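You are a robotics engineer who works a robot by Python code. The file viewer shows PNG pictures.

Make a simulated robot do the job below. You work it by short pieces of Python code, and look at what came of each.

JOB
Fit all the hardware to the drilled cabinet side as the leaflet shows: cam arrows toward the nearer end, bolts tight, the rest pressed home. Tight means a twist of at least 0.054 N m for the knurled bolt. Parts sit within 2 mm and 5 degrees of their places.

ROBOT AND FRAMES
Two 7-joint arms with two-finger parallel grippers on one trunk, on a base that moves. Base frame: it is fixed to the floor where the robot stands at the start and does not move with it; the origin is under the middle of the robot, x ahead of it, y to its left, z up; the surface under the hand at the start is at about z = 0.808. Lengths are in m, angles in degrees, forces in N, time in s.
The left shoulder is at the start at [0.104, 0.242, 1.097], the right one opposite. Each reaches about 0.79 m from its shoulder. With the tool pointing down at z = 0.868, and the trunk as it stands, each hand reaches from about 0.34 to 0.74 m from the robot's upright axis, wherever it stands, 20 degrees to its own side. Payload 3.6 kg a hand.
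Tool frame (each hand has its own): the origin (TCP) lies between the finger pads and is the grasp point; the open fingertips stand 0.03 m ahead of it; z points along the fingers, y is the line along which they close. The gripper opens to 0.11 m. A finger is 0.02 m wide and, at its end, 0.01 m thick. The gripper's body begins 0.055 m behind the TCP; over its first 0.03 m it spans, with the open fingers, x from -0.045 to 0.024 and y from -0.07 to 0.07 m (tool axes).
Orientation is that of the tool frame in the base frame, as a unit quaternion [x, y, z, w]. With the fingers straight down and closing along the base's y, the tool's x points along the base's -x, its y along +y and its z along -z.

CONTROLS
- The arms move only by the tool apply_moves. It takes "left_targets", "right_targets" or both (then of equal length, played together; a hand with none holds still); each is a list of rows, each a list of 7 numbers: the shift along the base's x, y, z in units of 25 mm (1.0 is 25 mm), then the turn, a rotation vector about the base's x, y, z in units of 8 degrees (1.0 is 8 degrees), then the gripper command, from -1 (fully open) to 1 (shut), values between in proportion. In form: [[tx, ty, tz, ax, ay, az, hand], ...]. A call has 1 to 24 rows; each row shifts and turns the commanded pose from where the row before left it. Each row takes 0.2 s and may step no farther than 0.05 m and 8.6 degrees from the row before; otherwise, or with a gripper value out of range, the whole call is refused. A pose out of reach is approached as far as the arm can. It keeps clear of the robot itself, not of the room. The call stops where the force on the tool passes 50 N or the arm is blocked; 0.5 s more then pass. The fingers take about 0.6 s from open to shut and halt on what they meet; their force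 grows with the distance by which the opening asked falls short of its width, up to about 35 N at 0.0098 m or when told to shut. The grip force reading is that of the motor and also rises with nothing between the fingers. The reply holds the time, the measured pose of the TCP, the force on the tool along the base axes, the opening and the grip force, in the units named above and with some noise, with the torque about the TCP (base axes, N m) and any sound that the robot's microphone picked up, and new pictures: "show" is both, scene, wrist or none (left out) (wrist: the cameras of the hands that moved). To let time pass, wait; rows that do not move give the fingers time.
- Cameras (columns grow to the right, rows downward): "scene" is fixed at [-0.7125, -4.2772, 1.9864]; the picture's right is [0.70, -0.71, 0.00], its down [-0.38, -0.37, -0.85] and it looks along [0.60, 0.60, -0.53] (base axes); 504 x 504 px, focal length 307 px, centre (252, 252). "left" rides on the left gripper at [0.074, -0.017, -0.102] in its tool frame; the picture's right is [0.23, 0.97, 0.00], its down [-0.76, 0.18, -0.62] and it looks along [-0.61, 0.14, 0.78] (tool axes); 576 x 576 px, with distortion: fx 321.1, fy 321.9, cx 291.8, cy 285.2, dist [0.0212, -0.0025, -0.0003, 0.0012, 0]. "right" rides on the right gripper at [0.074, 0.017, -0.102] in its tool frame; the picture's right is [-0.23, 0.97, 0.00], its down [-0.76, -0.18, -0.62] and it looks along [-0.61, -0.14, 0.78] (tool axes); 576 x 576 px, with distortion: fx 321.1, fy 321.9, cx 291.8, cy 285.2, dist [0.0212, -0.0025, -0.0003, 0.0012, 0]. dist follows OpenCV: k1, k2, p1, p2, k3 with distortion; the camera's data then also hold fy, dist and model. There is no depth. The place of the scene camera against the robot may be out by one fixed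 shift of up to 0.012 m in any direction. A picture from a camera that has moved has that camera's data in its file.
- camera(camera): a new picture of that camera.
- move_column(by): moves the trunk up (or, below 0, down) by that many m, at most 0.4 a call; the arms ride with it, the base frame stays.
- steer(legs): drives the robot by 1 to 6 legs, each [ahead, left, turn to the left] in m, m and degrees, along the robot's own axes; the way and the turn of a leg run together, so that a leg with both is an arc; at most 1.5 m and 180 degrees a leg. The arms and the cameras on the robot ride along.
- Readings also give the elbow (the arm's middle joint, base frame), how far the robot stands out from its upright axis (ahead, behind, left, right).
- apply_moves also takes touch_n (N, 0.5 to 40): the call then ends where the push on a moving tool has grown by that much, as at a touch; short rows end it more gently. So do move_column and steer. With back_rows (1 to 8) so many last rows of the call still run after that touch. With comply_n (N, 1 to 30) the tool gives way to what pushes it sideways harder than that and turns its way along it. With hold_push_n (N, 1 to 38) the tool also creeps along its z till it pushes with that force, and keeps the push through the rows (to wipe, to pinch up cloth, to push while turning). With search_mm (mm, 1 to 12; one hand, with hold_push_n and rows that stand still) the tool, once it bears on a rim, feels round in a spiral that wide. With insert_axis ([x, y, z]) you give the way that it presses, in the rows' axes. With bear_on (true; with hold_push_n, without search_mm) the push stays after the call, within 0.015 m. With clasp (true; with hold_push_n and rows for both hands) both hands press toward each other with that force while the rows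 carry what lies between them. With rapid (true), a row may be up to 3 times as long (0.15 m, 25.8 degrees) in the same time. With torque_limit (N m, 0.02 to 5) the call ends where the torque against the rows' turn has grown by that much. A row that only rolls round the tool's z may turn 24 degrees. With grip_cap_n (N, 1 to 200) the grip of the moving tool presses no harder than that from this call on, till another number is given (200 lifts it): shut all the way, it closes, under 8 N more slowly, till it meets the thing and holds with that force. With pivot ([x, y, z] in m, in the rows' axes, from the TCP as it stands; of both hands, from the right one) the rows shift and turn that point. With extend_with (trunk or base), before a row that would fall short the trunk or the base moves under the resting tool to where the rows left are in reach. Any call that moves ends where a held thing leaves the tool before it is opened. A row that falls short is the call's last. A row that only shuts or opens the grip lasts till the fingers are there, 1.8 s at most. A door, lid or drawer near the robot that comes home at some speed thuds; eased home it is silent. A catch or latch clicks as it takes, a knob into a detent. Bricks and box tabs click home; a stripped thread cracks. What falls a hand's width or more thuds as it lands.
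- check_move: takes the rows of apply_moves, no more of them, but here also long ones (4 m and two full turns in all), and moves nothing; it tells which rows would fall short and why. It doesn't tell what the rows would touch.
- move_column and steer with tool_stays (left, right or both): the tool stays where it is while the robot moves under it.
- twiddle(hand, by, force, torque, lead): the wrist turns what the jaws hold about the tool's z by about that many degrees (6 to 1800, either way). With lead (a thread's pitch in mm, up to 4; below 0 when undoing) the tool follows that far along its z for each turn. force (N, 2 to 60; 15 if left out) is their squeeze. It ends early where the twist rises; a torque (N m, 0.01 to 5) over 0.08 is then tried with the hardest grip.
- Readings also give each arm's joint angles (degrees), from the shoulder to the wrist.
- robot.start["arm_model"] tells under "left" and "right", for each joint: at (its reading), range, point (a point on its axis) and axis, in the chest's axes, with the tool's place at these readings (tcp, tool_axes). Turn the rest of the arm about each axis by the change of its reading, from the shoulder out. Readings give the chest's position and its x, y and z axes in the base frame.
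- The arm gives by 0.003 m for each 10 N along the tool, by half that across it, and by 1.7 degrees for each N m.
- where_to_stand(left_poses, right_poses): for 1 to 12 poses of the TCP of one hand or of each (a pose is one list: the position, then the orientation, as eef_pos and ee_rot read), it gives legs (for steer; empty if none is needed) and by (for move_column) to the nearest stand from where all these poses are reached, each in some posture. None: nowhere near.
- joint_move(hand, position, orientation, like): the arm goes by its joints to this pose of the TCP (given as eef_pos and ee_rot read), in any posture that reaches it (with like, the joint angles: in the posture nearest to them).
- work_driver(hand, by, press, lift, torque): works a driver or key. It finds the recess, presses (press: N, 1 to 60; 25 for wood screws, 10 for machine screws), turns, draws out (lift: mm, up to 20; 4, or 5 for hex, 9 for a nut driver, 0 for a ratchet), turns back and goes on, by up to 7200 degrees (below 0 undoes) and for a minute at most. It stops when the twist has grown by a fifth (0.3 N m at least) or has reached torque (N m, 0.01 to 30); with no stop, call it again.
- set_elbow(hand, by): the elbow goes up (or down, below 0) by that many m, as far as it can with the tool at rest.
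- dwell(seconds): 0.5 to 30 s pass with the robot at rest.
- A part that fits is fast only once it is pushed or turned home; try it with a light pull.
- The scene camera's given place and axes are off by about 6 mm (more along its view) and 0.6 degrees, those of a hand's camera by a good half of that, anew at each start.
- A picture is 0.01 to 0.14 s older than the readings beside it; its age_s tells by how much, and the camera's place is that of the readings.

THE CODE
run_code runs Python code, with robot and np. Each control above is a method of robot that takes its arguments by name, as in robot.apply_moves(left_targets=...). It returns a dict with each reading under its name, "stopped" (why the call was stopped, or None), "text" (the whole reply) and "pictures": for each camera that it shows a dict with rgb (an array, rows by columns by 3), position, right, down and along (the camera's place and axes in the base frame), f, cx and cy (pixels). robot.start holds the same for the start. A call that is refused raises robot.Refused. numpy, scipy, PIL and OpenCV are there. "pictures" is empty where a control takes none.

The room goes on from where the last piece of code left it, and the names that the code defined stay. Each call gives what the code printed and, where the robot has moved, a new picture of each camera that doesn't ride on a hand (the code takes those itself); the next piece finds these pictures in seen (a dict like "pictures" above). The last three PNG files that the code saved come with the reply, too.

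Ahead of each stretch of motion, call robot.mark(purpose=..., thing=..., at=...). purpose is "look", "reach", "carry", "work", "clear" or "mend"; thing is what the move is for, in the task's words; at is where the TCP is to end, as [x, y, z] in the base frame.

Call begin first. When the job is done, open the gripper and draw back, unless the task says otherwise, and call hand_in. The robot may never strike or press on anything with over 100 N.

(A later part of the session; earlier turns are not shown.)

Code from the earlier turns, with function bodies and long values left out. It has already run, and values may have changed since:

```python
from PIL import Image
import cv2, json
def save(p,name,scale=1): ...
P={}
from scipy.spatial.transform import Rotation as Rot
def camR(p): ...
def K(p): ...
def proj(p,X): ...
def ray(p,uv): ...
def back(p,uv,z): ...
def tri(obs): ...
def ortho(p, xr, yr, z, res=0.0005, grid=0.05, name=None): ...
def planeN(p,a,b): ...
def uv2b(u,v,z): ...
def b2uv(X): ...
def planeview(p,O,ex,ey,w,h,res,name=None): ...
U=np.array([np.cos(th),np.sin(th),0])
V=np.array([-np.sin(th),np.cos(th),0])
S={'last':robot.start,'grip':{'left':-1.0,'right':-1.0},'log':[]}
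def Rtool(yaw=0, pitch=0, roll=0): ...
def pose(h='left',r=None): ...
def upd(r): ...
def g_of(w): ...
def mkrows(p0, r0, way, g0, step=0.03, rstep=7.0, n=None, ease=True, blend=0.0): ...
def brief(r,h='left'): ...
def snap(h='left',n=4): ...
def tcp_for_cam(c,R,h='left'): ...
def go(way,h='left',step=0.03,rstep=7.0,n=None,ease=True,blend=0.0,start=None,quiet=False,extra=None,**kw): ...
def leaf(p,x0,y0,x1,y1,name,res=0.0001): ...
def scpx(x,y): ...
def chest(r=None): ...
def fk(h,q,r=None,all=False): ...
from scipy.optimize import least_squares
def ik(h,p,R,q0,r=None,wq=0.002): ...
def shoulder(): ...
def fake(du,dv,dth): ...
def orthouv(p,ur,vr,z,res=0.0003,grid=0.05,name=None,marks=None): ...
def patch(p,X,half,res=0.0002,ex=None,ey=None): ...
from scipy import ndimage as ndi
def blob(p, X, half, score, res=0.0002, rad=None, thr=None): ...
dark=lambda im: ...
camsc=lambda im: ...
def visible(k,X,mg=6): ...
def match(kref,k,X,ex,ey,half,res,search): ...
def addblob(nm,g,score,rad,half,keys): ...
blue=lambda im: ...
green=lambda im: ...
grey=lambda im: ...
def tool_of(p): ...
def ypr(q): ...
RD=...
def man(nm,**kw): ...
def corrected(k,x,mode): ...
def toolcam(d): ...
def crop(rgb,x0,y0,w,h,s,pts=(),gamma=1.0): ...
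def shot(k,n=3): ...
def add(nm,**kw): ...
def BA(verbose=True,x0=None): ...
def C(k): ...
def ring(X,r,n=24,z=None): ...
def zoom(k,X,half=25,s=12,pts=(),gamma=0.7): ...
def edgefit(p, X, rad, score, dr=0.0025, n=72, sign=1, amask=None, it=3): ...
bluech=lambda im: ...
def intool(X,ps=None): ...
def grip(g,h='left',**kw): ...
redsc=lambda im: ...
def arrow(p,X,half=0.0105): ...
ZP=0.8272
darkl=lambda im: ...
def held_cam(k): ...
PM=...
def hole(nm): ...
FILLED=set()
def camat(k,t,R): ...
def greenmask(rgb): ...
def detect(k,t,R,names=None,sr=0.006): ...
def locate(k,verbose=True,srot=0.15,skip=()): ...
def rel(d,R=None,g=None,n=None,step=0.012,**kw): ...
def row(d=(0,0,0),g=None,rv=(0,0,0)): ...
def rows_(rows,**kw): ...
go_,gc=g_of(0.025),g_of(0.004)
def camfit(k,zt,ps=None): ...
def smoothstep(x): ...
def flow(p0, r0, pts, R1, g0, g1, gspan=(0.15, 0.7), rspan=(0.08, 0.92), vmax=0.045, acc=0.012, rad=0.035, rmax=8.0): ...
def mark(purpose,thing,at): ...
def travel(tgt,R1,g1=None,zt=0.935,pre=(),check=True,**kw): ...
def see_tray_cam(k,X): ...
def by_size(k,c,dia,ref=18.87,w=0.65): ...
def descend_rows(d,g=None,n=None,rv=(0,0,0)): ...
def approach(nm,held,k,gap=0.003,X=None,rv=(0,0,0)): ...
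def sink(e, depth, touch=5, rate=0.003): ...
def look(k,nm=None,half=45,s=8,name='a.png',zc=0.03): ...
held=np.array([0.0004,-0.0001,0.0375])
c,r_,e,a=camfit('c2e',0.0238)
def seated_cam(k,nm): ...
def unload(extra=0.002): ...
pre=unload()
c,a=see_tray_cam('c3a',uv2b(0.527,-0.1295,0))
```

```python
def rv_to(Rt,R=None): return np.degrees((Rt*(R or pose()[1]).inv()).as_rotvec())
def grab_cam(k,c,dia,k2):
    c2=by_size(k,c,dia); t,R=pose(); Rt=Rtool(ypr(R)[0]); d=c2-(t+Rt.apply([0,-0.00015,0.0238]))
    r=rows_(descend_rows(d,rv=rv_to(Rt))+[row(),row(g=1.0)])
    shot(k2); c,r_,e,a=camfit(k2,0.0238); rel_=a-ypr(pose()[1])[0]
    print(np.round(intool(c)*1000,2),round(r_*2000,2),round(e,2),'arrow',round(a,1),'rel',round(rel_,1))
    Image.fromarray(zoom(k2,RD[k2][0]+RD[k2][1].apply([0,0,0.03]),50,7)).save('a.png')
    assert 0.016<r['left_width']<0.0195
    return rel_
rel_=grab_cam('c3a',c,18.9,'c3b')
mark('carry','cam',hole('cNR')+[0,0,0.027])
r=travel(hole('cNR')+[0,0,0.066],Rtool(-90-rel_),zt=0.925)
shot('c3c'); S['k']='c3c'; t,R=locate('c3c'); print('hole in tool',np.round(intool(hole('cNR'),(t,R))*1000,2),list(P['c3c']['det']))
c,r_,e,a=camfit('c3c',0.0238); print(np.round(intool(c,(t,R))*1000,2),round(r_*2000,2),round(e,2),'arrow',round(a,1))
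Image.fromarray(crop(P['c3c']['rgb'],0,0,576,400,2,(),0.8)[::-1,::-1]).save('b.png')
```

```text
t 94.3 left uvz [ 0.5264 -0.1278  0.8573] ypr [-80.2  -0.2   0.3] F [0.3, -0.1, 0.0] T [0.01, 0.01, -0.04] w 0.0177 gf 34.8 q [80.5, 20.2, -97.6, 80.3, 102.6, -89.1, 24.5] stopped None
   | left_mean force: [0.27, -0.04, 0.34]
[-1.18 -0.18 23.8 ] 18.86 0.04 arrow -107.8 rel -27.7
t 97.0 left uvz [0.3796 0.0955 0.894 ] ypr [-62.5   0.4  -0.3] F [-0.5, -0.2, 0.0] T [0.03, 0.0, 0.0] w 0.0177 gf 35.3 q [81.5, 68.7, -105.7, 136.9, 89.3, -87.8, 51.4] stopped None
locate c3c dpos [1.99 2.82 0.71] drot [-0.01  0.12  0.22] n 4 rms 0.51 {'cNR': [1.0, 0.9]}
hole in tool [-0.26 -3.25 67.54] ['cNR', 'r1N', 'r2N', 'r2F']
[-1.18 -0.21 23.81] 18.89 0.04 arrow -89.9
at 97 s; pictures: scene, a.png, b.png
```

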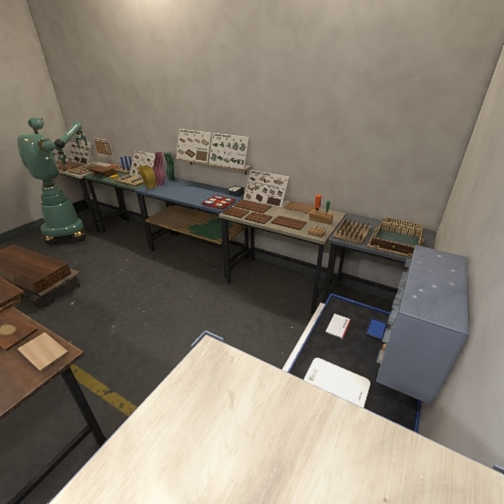

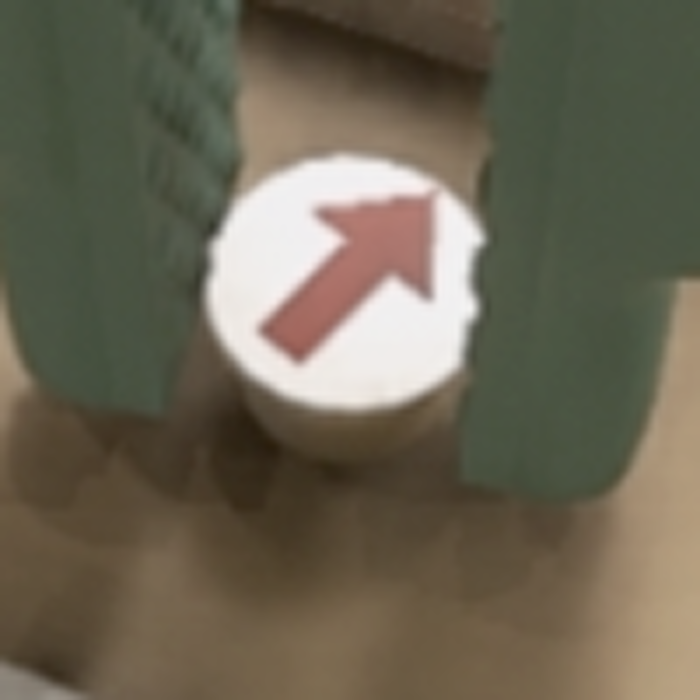

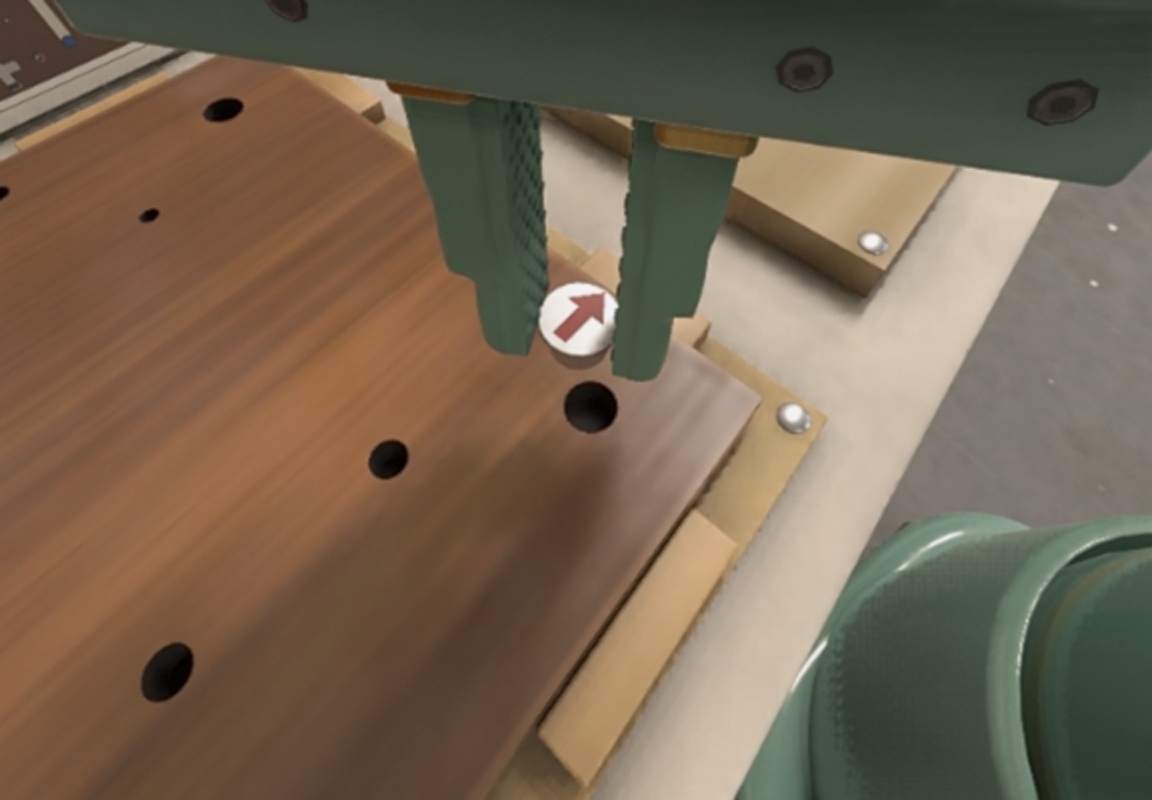

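```python
PM.update({'r1N':(66,340,10),'r1F':(194,340,6),'r2N':(66,400,10),'r2F':(194,400,6)})
FS=set(FILLED); FILLED.clear()
for k in ['left0','p1','c3c']:
    t,R=locate(k,skip=('bump',),srot=0.3); pc=camat(k,t,R)
    print({n:np.round(b2uv(back(pc,v[0],ZP)[0]-hole(n))[:2]*1000,1).tolist()+[round(v[1]*2000,1)] for n,v in P[k]['det'].items() if n[0] in 'rbc'})
FILLED.update(FS)
t,R=locate('c3c'); print('hole in tool',np.round(intool(hole('cNR'),(t,R))*1000,2))
```

```text
locate left0 dpos [1.51 1.64 1.48] drot [ 0.3  -0.03  0.26] n 12 rms 0.14 {}
{'cFR': [0.2, -0.0, np.float64(14.3)], 'bF': [-0.4, 0.2, np.float64(4.9)], 'r1F': [0.0, -0.1, np.float64(5.5)], 'r2F': [-0.2, -0.1, np.float64(5.5)], 'bump': [1.3, -0.1, np.float64(6.8)]}
locate p1 dpos [0.9  0.47 0.43] drot [-0.17  0.3   0.12] n 20 rms 0.09 {}
{'cNL': [-0.0, 0.0, np.float64(14.6)], 'bF': [-0.0, -0.0, np.float64(4.9)], 'r1F': [-0.1, 0.1, np.float64(5.6)]}
locate c3c dpos [2.75 2.62 0.77] drot [0.14 0.14 0.17] n 5 rms 0.04 {}
{'cNR': [-0.0, -0.0, np.float64(14.8)], 'cFR': [0.1, 0.0, np.float64(14.0)], 'r1N': [-0.0, -0.0, np.float64(10.2)], 'r2N': [0.0, 0.0, np.float64(10.0)], 'r2F': [0.0, -0.0, np.float64(5.5)]}
locate c3c dpos [2.74 2.71 0.78] drot [0.08 0.13 0.16] n 5 rms 0.06 {}
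hole in tool [ 0.09 -3.91 67.61]
at 97 s; pictures: none, as the robot has not moved
```

```python
PM['bump']=(243.3,370,7)
held=np.array([-0.0012,-0.00015,0.0375])
e=approach('cNR',held,'c3d',gap=0.0035)
mark('work','cam',hole('cNR')+[0,0,0.027])
r=sink(e,-e[2]+0.0098)
t,R=look('c3e','cNR'); c,r_,e,a=camfit('c3e',0.0238); print(np.round(b2uv(c-hole('cNR'))*1000,2),round(r_*2000,2),'arrow',round(a,1))
```

```text
t 98.1 left uvz [0.3747 0.0961 0.865 ] ypr [-62.5   0.4  -0.3] F [0.2, -0.6, -0.2] T [0.02, -0.03, -0.01] w 0.0177 gf 34.8 q [77.2, 67.0, -106.8, 134.6, 83.3, -84.5, 51.3] stopped None
locate c3d dpos [3.35 1.66 2.78] drot [0.08 0.11 0.13] n 3 rms 0.08 {}
left to go [ 0.28 -0.31 -3.09]
t 99.7 left uvz [0.3759 0.0966 0.8534] ypr [-62.5   0.4  -0.3] F [-1.3, 0.5, 1.9] T [0.05, 0.05, 0.04] w 0.0177 gf 35.0 q [75.3, 66.1, -107.2, 132.9, 80.9, -82.9, 50.8] stopped None
locate c3e dpos [2.35 0.92 1.09] drot [ 0.01 -0.01  0.14] n 2 rms 0.01 {}
hole in tool [-1.3  -0.21 27.31]
[-0.05  0.15  3.5 ] 18.98 arrow -89.9
at 100 s; pictures: scene, a.png
```

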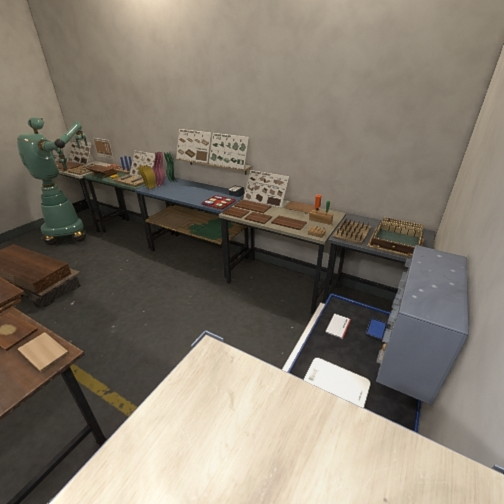

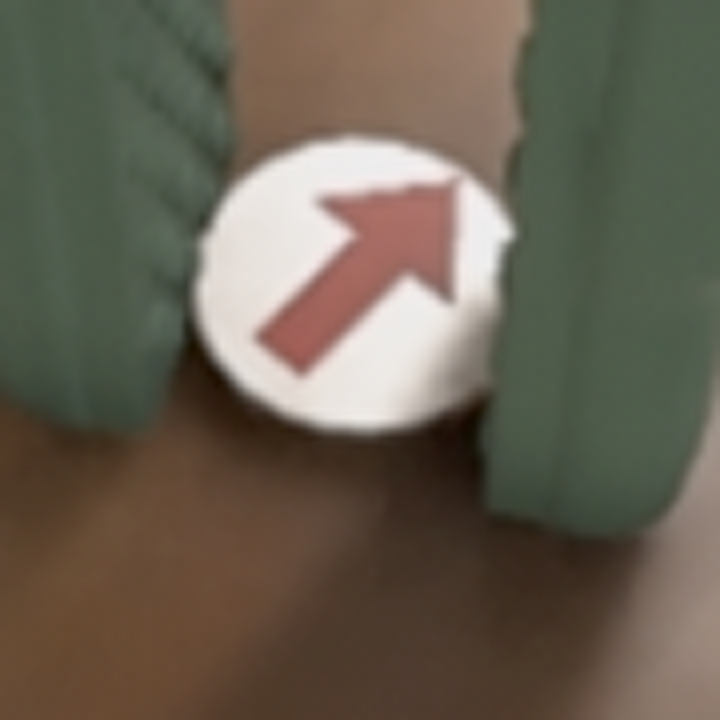

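```python
def finish_cam(k,nm):
    r=rows_([row((0,0,0.0008),g_of(0.025)),row(g=g_of(0.025))]); t,R=look(k,nm,name='a.png'); seated_cam(k,nm)
    h=intool(hole(nm),(t,R)); d=hole(nm)-(t+R.apply([0,0,0.0322]))
    r=rows_([row(d),row(g=gc)])
    r=rows_([row((0,0,-0.002),gc)]+[row(g=gc)]*4,hold_push_n=25)
    look(k+'p',nm,name='b.png'); FILLED.add(nm)
def leave_to(tgt,R1,g1,**kw):
    pre=unload(); return travel(tgt,R1,g1,pre=pre,off=(0,0,-(pre[0][2]*0.025-0.002)),**kw)
finish_cam('c3f','cNR')
mark('reach','cam',uv2b(0.585,-0.132,0.857))
r=leave_to(uv2b(0.5852,-0.1315,0.893),Rtool(-62),g_of(0.029),zt=0.92)
c,a=see_tray_cam('c4a',uv2b(0.585,-0.1315,0))
Image.fromarray(crop(P['c4a']['rgb'],0,0,576,400,2,(),0.8)[::-1,::-1]).save('c.png')
```

```text
t 100.5 left uvz [0.3762 0.0953 0.8554] ypr [-62.5   0.4  -0.3] F [-0.2, -0.7, -0.1] T [-0.01, 0.0, 0.02] w 0.0254 gf 0.1 q [75.5, 66.1, -107.1, 132.9, 81.2, -83.0, 50.8] stopped None
locate c3f dpos [2.3  1.79 0.97] drot [-0.09  0.3   0.2 ] n 3 rms 2.74 {'cNR': [-0.1, 6.7]}
hole in tool [-0.9  -0.08 29.18]
cam offset [-0.06 -0.85  1.5 ] dia 19.14 0.04 arrow -89.9
t 101.2 left uvz [0.3753 0.094  0.857 ] ypr [-62.4   0.3  -0.4] F [0.8, 0.0, 0.2] T [0.0, -0.02, 0.0] w 0.0051 gf 0.0 q [75.8, 66.2, -107.0, 133.2, 81.8, -83.4, 50.9] stopped None
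t 102.4 left uvz [0.375  0.0953 0.8559] ypr [-62.7   0.3  -0.1] F [-2.5, 4.7, 25.5] T [0.15, 0.08, 0.05] w 0.0051 gf 0.0 q [75.4, 65.8, -106.9, 132.8, 81.4, -83.4, 51.0] stopped None
   | left_mean force: [-2.24, 3.98, 25.07]
locate c3fp dpos [3.64 1.18 0.28] drot [0.   0.01 0.25] n 2 rms 0.02 {}
hole in tool [-0.23 -0.16 28.98]
t 105.4 left uvz [ 0.5864 -0.1328  0.8934] ypr [-61.8  -0.2  -0.1] F [0.3, 0.4, 0.5] T [0.01, -0.02, 0.02] w 0.0285 gf 0.2 q [83.8, 16.0, -93.8, 65.2, 109.8, -93.6, 32.3] stopped None
cam [ 584.9 -131.6  833.5] dia 18.77 0.03 arrow -28.0 tool [ 1.64 -0.64 59.91]
at 105 s; pictures: scene, a.png, b.png, c.png
```

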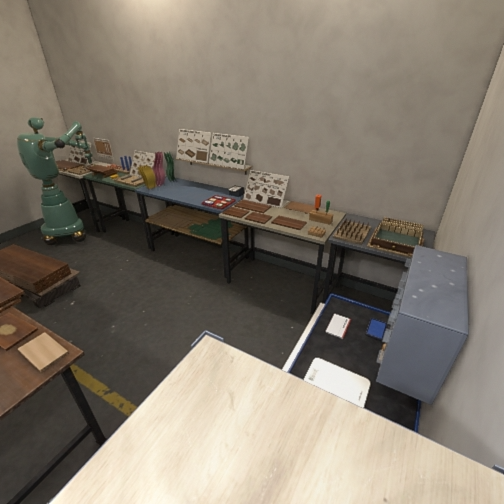

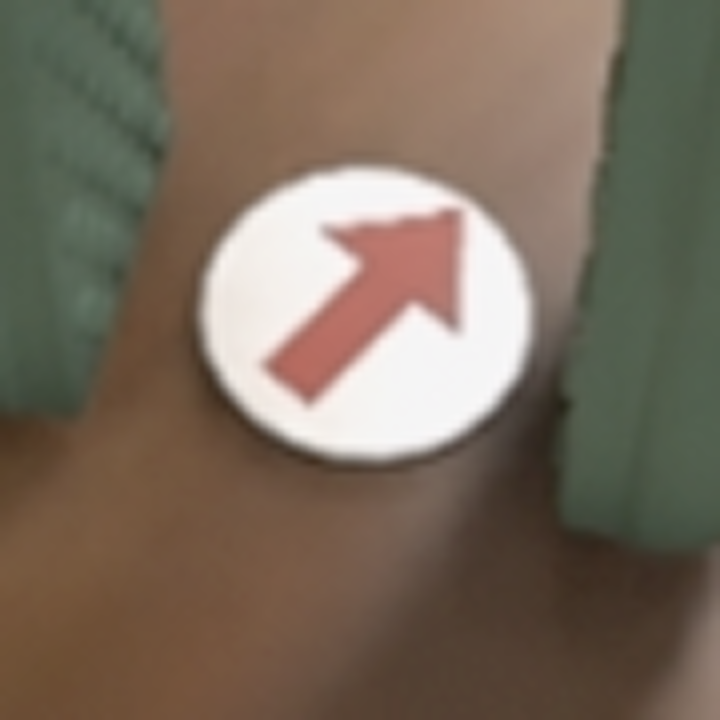

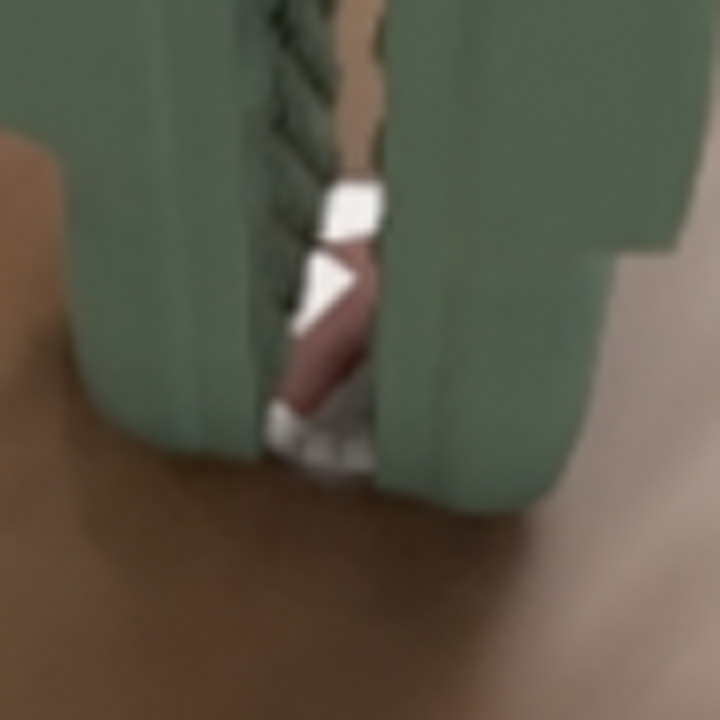

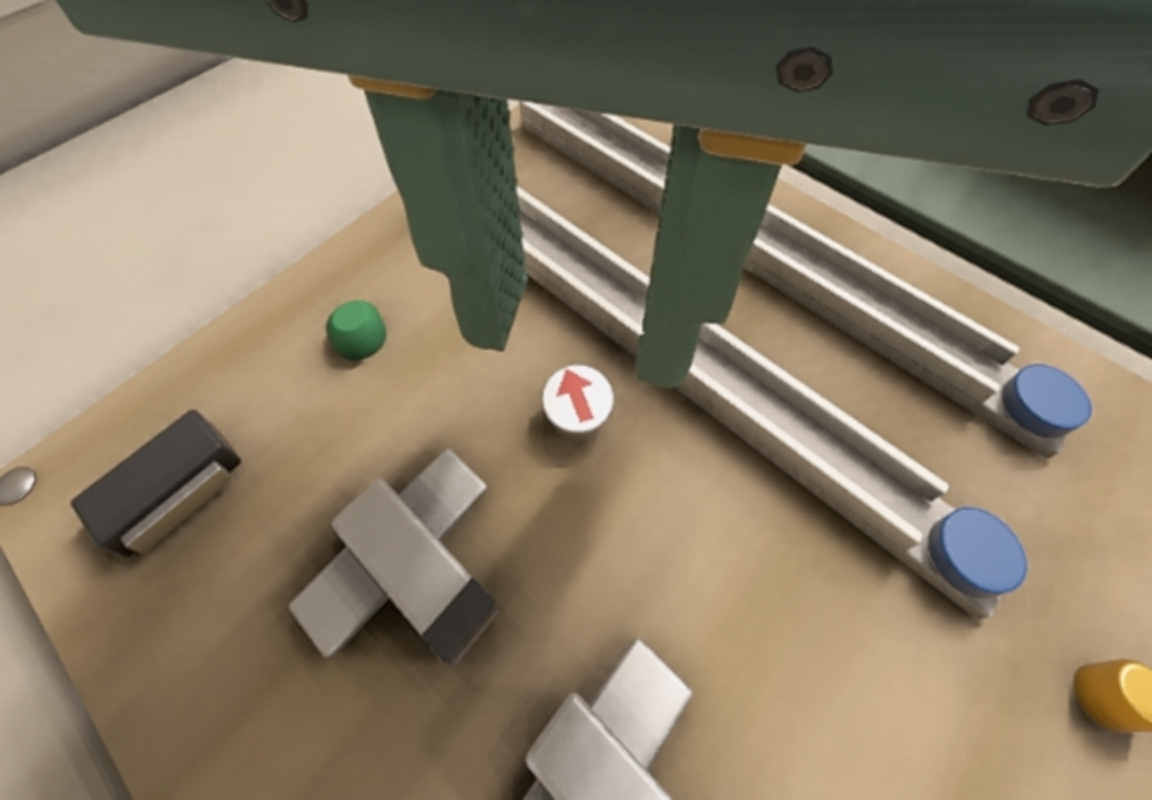

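```python
rel_=grab_cam('c4a',c,18.77,'c4b')
mark('carry','cam',hole('cFR')+[0,0,0.027])
r=travel(hole('cFR')+[0,0,0.066]-uv2b(0.0015,0.002,0),Rtool(-90-rel_),zt=0.925)
shot('c4c'); S['k']='c4c'; t,R=locate('c4c'); print('hole in tool',np.round(intool(hole('cFR'),(t,R))*1000,2),list(P['c4c']['det']))
c,r_,e,a=camfit('c4c',0.0238); print(np.round(intool(c,(t,R))*1000,2),round(r_*2000,2),round(e,2),'arrow',round(a,1))
Image.fromarray(crop(P['c4c']['rgb'],0,0,576,400,2,(),0.8)[::-1,::-1]).save('b.png')
```

```text
t 107.3 left uvz [ 0.5843 -0.1324  0.8556] ypr [-61.8   0.2  -0.2] F [0.8, -1.2, -0.3] T [-0.01, 0.03, 0.02] w 0.0174 gf 34.7 q [79.6, 14.9, -93.9, 62.1, 105.2, -89.1, 29.2] stopped None
   | left_mean force: [-0.15, 0.08, -0.12]
[-0.73 -0.11 23.8 ] 19.01 0.04 arrow -27.5 rel 34.3
t 110.6 left uvz [0.5661 0.096  0.8928] ypr [-1.243e+02  1.000e-01  1.000e-01] F [0.9, 0.6, -1.0] T [-0.01, 0.0, 0.02] w 0.0174 gf 35.4 q [75.3, 55.1, -85.0, 95.5, 104.5, -93.7, -39.5] stopped None
locate c4c dpos [4.43 2.71 1.82] drot [ 0.02 -0.01  0.17] n 2 rms 0.06 {}
hole in tool [-3.29 -0.22 67.42] ['cFR', 'r2F']
[-0.77  0.03 23.8 ] 18.99 0.04 arrow -90.8
at 111 s; pictures: scene, a.png, b.png
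```

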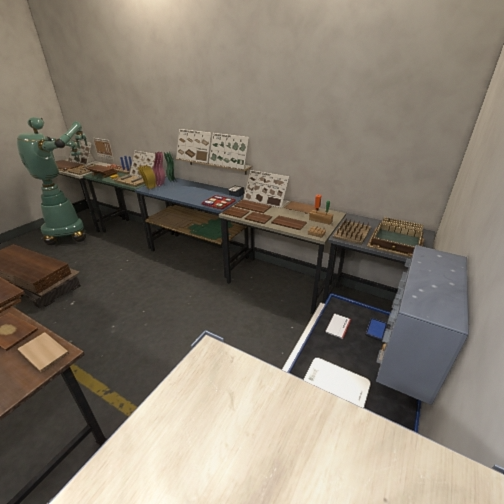

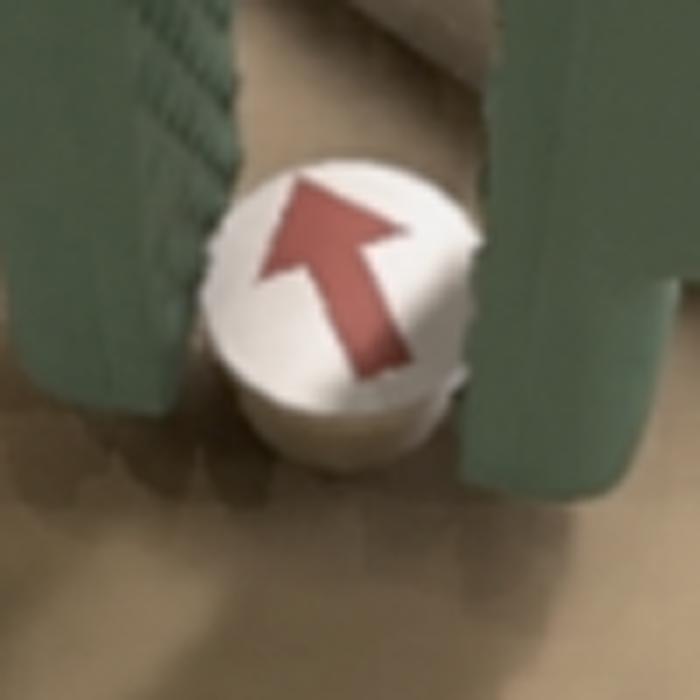

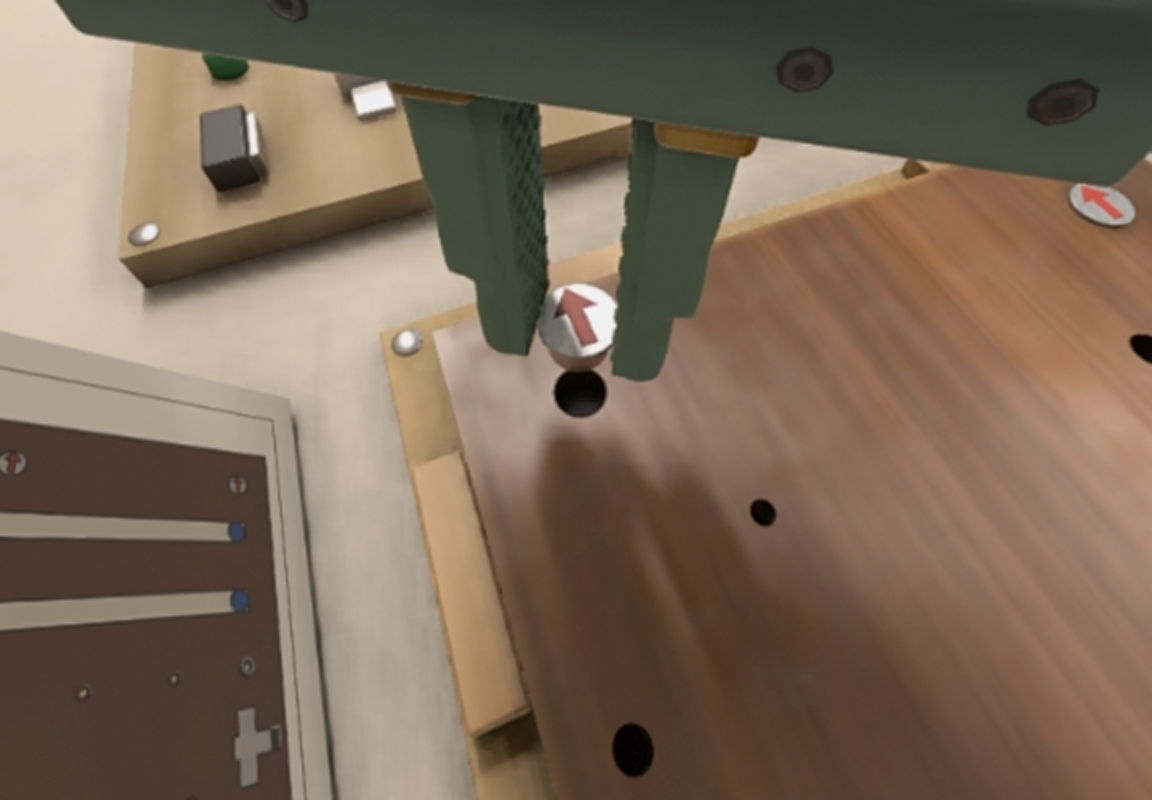

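```python
pc=camat('c4c',t,R); c0,rb,*_=blob(pc,hole('bump'),0.01,dark,rad=0.004); c,rr_,e=edgefit(pc,c0,rb,darkl,dr=0.0012); print('bump hole',b2uv(c-hole('bump'))*1000,rr_*2000,e)
PM['bump']=(244,370,round(rr_*2000,1))
t,R=locate('c4c'); print('hole in tool',np.round(intool(hole('cFR'),(t,R))*1000,2),list(P['c4c']['det']))
held=np.array([-0.0005,-0.0001,0.037])
e=approach('cFR',held,'c4d',gap=0.0035,rv=(0,0,0.7))
Image.fromarray(zoom('c4d',RD['c4d'][0]+RD['c4d'][1].apply([0,0,0.03]),45,8)).save('a.png')
```

```text
bump hole [-2.59177917e-02 -1.45480705e-01 -2.69784195e-11] 8.230665892985387 0.0023631286599309614
locate c4c dpos [4.71 2.91 2.72] drot [ 0.04  0.02 -0.19] n 3 rms 0.32 {'r2F': [-0.1, 0.7]}
hole in tool [-3.63 -0.27 68.33] ['cFR', 'r2F', 'bump']
t 111.6 left uvz [0.5663 0.0917 0.8683] ypr [-1.236e+02  1.000e-01  2.000e-01] F [0.9, 0.4, -0.7] T [0.0, 0.03, 0.0] w 0.0174 gf 34.4 q [72.3, 53.4, -85.3, 93.2, 101.1, -90.3, -40.3] stopped None
locate c4d dpos [ 1.89  3.74 -0.81] drot [ 0.   -0.01 -0.07] n 1 rms 0.01 {}
left to go [ 0.71  1.06 -3.29]
at 112 s; pictures: scene, a.png
```

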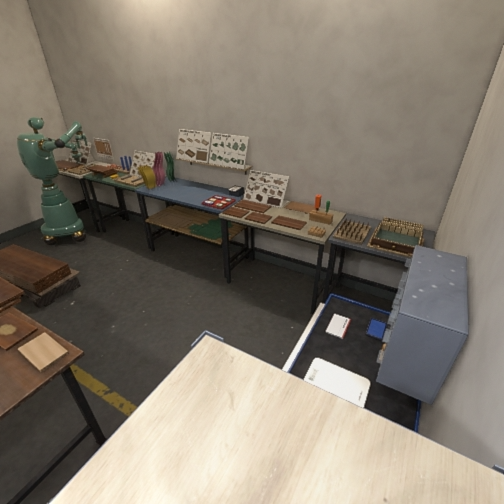

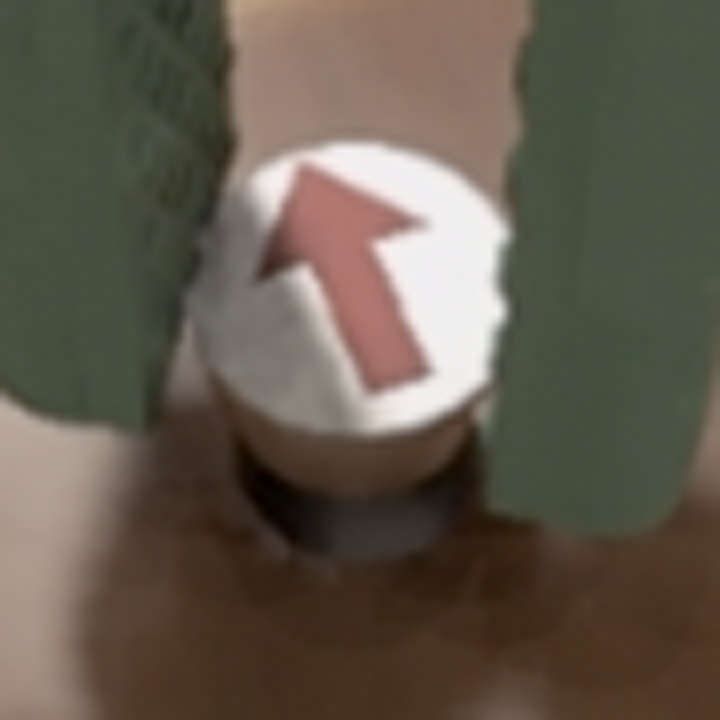

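```python
PM['bump']=(243.2,370,8.1)
def arcfit(p,X,rad,score,a0,span=55,dr=0.0018,sign=1):
    X=np.array(X,float); sc=cv2.GaussianBlur(score(p['rgb'].astype(np.float32)).astype(np.float32),(0,0),0.5)
    a=np.radians(a0+np.linspace(-span,span,40)); D=np.cos(a)[:,None]*U+np.sin(a)[:,None]*V
    for i in range(3):
        rs=np.arange(rad-dr,rad+dr,0.00005); XX=X+D[:,None,:]*rs[None,:,None]
        uv=proj(p,XX.reshape(-1,3)).astype(np.float32).reshape(len(a),len(rs),2)
        s=cv2.remap(sc,uv[...,0],uv[...,1],cv2.INTER_CUBIC); g=-ndi.gaussian_filter1d(s,4,axis=1,order=1)*sign
        E=(X+D*rs[g.argmax(1)][:,None])[:,:2]
        so=least_squares(lambda q:np.linalg.norm(E-q*1e-3,axis=1)*1e3-rad*1e3,X[:2]*1e3,loss='cauchy',f_scale=0.12); X[:2]=so.x*1e-3; dr=max(dr*0.6,0.0008)
    return X,float(np.median(np.abs(so.fun)))
def locate(k,verbose=True,srot=0.15,skip=(),prior=None,extra=None):
    t0,Ra=RD[k]; sp_=2.0
    if prior is not None: t0=prior; sp_=0.8
    t,R=t0,Ra
    for it in range(2):
        D=detect(k,t,R,sr=0.007 if it==0 else 0.004); D={n:v for n,v in D.items() if n not in skip}
        names=list(D); X=[hole(n) for n in names]; ob=[D[n][0] for n in names]
        for n,XX,uv in (extra or []): names.append(n); X.append(XX); ob.append(uv)
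        X=np.array(X); ob=np.array(ob)
        def mk(x): return t0+x[:3]*1e-3,Rot.from_rotvec(np.radians(x[3:]+[0,0.05,0.2]))*Ra
        def f(x): return np.r_[((proj(camat(k,*mk(x)),X)-ob)/0.15).ravel(),x[:3]/sp_,x[3:5]/srot,x[5]/0.2]
        s=least_squares(f,np.zeros(6),loss='soft_l1'); t,R=mk(s.x)
        res=proj(camat(k,t,R),X)-ob
        bad=[n for n,e in zip(names,res) if np.abs(e).max()>2]
        if bad: skip=tuple(skip)+tuple(bad)
    if verbose: print('locate',k,'dpos',np.round(b2uv(t-RD[k][0])*1000,2),'drot',np.round(b2uv(s.x[3:]),2),'n',len(names),'rms',round(float(np.sqrt((res**2).mean())),2),{n:np.round(e,1).tolist() for n,e in zip(names,res) if np.abs(e).max()>0.7})
    P[k]['loc']=(t,R); P[k]['det']=D
    return t,R
t,R=P['c4d']['loc']; pc=camat('c4d',t,R)
c,e=arcfit(pc,hole('cFR'),0.00745,darkl,ypr(R)[0]+180); print(b2uv(c-hole('cFR'))*1000,e)
t,R=locate('c4d',extra=[('arc',hole('cFR'),proj(pc,c)[0])]); e=hole('cFR')-(t+R.apply(held)); print(b2uv(e)*1000)
Image.fromarray(zoom('c4d',RD['c4d'][0]+RD['c4d'][1].apply([0,0,0.03]),45,8,gamma=0.5)).save('a.png')
```

```text
[-0.0953467  -0.91530706  0.        ] 0.17054600297824374
locate c4d dpos [ 1.67  3.7  -2.61] drot [0.04 0.02 0.24] n 2 rms 0.03 {}
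[ 0.9718914   1.07468727 -1.48673377]
at 112 s; pictures: a.png
```

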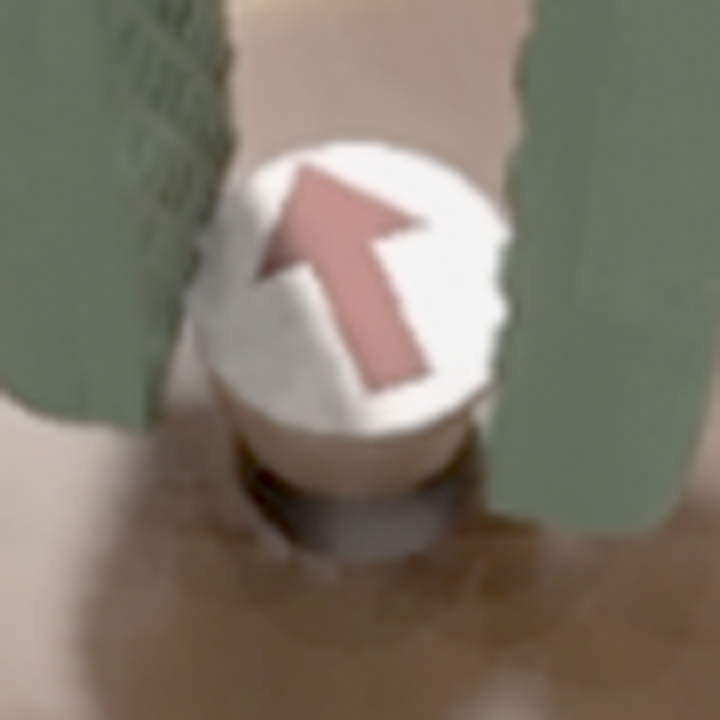

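```python
chroma=lambda im:(im[...,2]-im[...,0])/(im[...,0]+im[...,2]+15)
pc=camat('c4d',*P['c4d']['loc'])
c,e=arcfit(pc,hole('cFR'),0.00745,chroma,ypr(R)[0]+180); print(b2uv(c-hole('cFR'))*1000,e)
uvc=proj(pc,hole('cNR'))[0]; print(uvc)
ex=[('arc',hole('cFR'),proj(pc,c)[0])]
t,R=locate('c4d',extra=ex); e=hole('cFR')-(t+R.apply(held)); print(b2uv(e)*1000)
t2,R2=locate('c4c'); print(np.round(intool(hole('cFR'),(t2,R2))*1000,2))
pc=camat('c4d',t,R)
im=crop(P['c4d']['rgb'],240,180,100,100,8,[(proj(pc,ring(hole('cFR'),0.00745,20)),(0,255,0)),(proj(pc,ring(t+R.apply(held),0.0072,20)),(255,255,0))],0.6)
Image.fromarray(im[::-1,::-1]).save('a.png')
```

```text
[-1.21971796  1.32495037  0.        ] 0.1751455423083912
[ -7.4609175 318.0085665]
locate c4d dpos [3.77 4.63 2.03] drot [0.05 0.02 0.48] n 2 rms 0.04 {}
[-1.12951654  0.13894642 -6.13153601]
locate c4c dpos [4.54 2.84 2.01] drot [-0.02 -0.04  0.08] n 3 rms 0.04 {}
[-3.43 -0.24 67.62]
at 112 s; pictures: a.png
```

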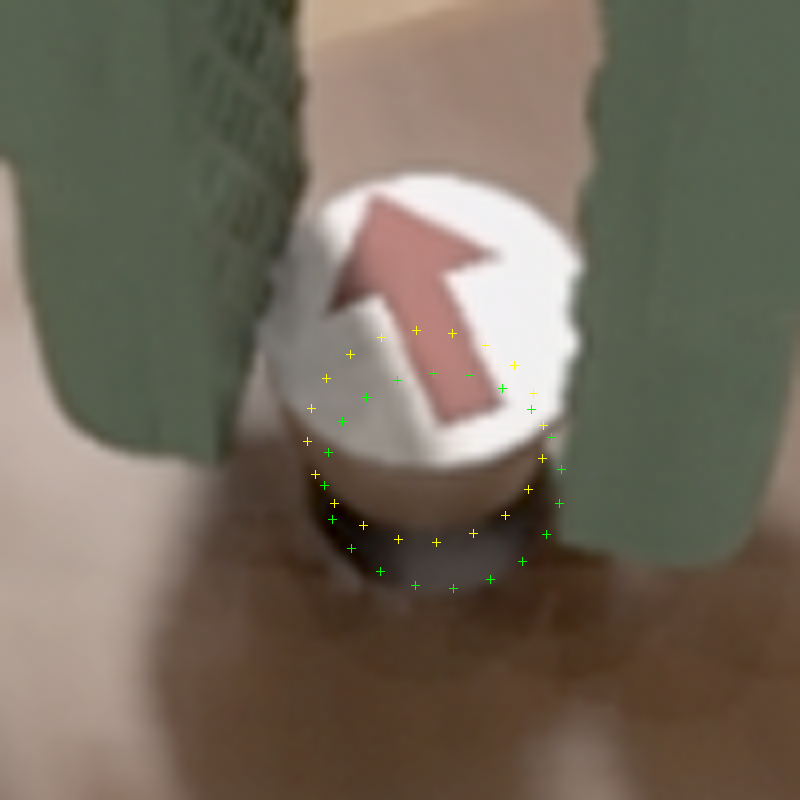

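```python
tp_=hole('cFR')+[0,0,0.0035]-R2.apply(held)+R2.apply(np.array([-3.63+3.43,-0.27+0.24,68.33-67.62])*1e-3)
t,R=locate('c4d',prior=tp_); e=hole('cFR')-(t+R.apply(held)); print(b2uv(e)*1000)
pc=camat('c4d',t,R)
im=crop(P['c4d']['rgb'],240,180,100,100,8,[(proj(pc,ring(hole('cFR'),0.00745,20)),(0,255,0)),(proj(pc,ring(t+R.apply(held),0.0072,20)),(255,255,0))],0.6)
Image.fromarray(im[::-1,::-1]).save('a.png')
```

```text
locate c4d dpos [ 2.11  3.87 -1.08] drot [-0.01  0.01  0.03] n 1 rms 0.01 {}
[ 0.5389899   0.92966189 -3.02030288]
at 112 s; pictures: a.png
```

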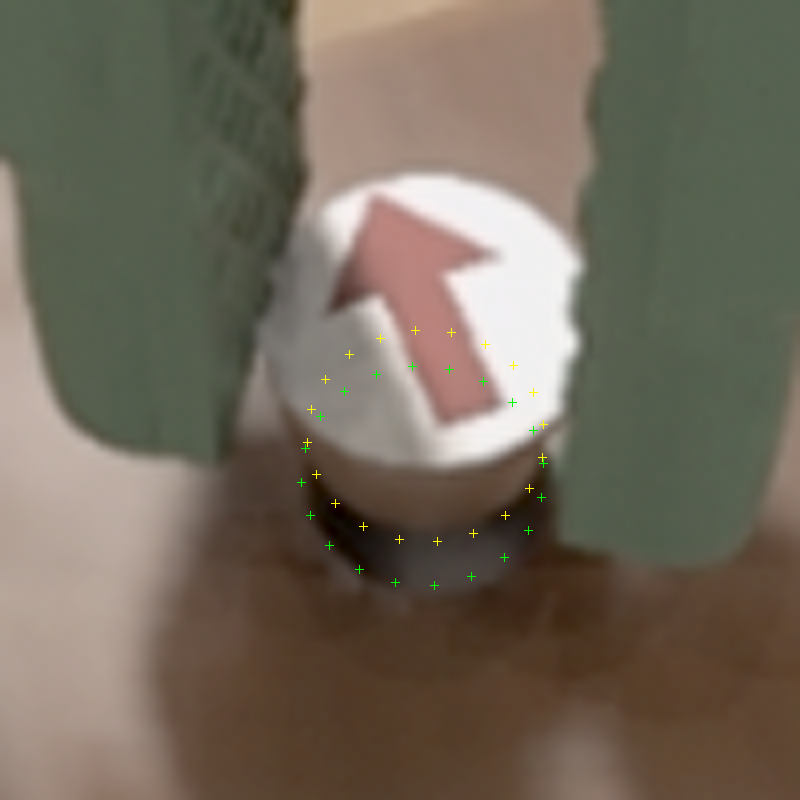

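```python
e=uv2b(0.0003,0.0009,-0.003)
mark('work','cam',hole('cFR')+[0,0,0.027])
FILLED.add('cFR')
r=sink(e,0.003+0.0095)
shot('c4e'); t,R=locate('c4e',prior=t+e*[1,1,0]+[0,0,pose()[0][2]-RD['c4d'][0][2]]); print(np.round(intool(hole('cFR'),(t,R))*1000,2))
c,r_,e,a=camfit('c4e',0.0232); print(np.round(b2uv(c-hole('cFR'))*1000,2),round(r_*2000,2),'arrow',round(a,1))
Image.fromarray(zoom('c4e',RD['c4e'][0]+RD['c4e'][1].apply([0,0,0.03]),45,8)).save('a.png')
```

```text
t 113.1 left uvz [0.5652 0.0936 0.8553] ypr [-123.6    0.3    0.2] F [0.1, -2.2, 0.2] T [-0.07, 0.0, -0.02] w 0.0174 gf 35.0 q [70.8, 52.8, -85.3, 91.9, 99.5, -88.4, -41.5] stopped None
locate c4e dpos [ 3.03  2.57 -0.81] drot [0.   0.01 0.03] n 1 rms 0.01 {}
[ 0.26  0.34 27.29]
[-0.62 -0.33  4.09] 19.04 arrow -90.0
at 113 s; pictures: scene, a.png
```

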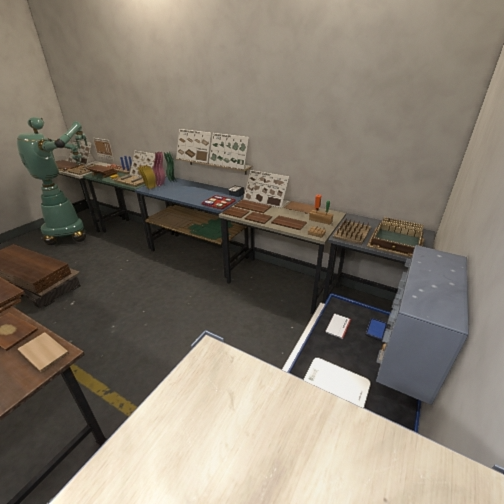

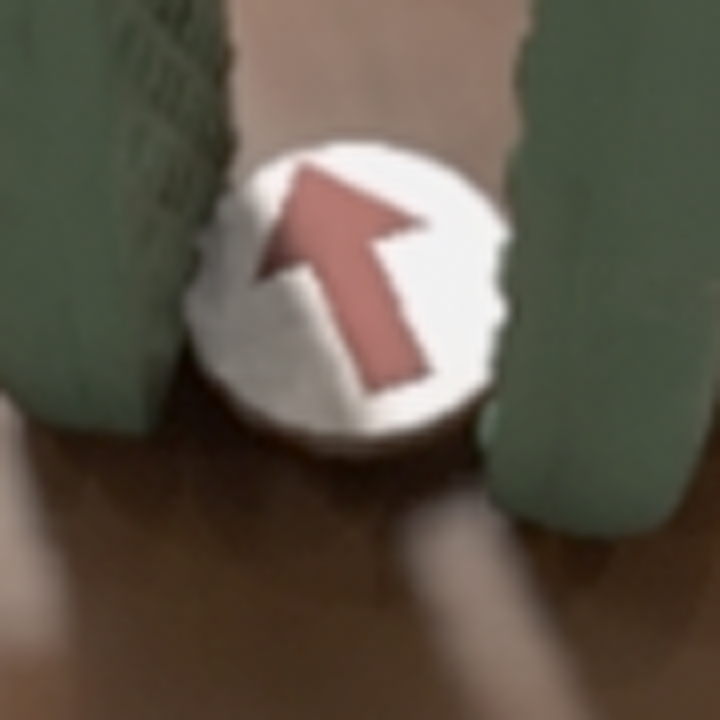

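```python
r=rows_([row((0,0,0.001),g_of(0.025)),row(g=g_of(0.025))]); shot('c4f'); t,R=locate('c4f',prior=t+[0,0,0.001]); seated_cam('c4f','cFR')
r=rows_([row((0,0,0.004)),row(g=gc)])
r=rows_([row((0,0,-0.002),gc)]+[row(g=gc)]*4,hold_push_n=25)
mark('reach','dowel',uv2b(0.413,-0.040,0.857))
r=leave_to(uv2b(0.4125,-0.040,0.888),Rtool(-20),g_of(0.022),zt=0.925)
shot('d1a')
Image.fromarray(crop(P['d1a']['rgb'],0,0,576,400,2,(),0.8)[::-1,::-1]).save('a.png')
Image.fromarray(zoom('d1a',uv2b(0.413,-0.04,0.832),35,14)).save('b.png')
```

```text
t 113.8 left uvz [0.5654 0.0938 0.8558] ypr [-123.6    0.3    0.2] F [-0.7, -0.4, 1.2] T [0.0, -0.03, 0.0] w 0.0255 gf 0.0 q [70.9, 52.8, -85.3, 91.8, 99.7, -88.5, -41.5] stopped None
locate c4f dpos [ 3.28  2.78 -0.6 ] drot [-0.   -0.01 -0.04] n 1 rms 0.01 {}
cam offset [-0.19 -0.31  1.5 ] dia 18.9 0.04 arrow -90.0
t 114.5 left uvz [0.566  0.0944 0.859 ] ypr [-123.6    0.3    0.2] F [-0.2, 0.4, 0.2] T [0.0, 0.0, -0.01] w 0.0049 gf 0.1 q [71.2, 53.1, -85.2, 92.3, 100.1, -89.0, -41.2] stopped None
t 115.7 left uvz [0.566  0.0932 0.8561] ypr [-1.236e+02 -1.000e-01  6.000e-01] F [-2.9, 2.4, 25.3] T [0.09, 0.1, 0.06] w 0.0049 gf 0.5 q [70.6, 52.7, -85.0, 91.5, 99.2, -88.4, -41.8] stopped None
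   | left_mean force: [-1.78, 1.87, 21.43]
t 120.0 left uvz [ 0.4127 -0.0402  0.8848] ypr [-19.9   0.2  -0.3] F [0.2, 0.0, -0.1] T [-0.03, -0.01, 0.03] w 0.022 gf 0.1 q [80.4, 40.0, -100.2, 119.7, 96.3, -93.6, 106.8] stopped None
at 120 s; pictures: scene, a.png, b.png
```

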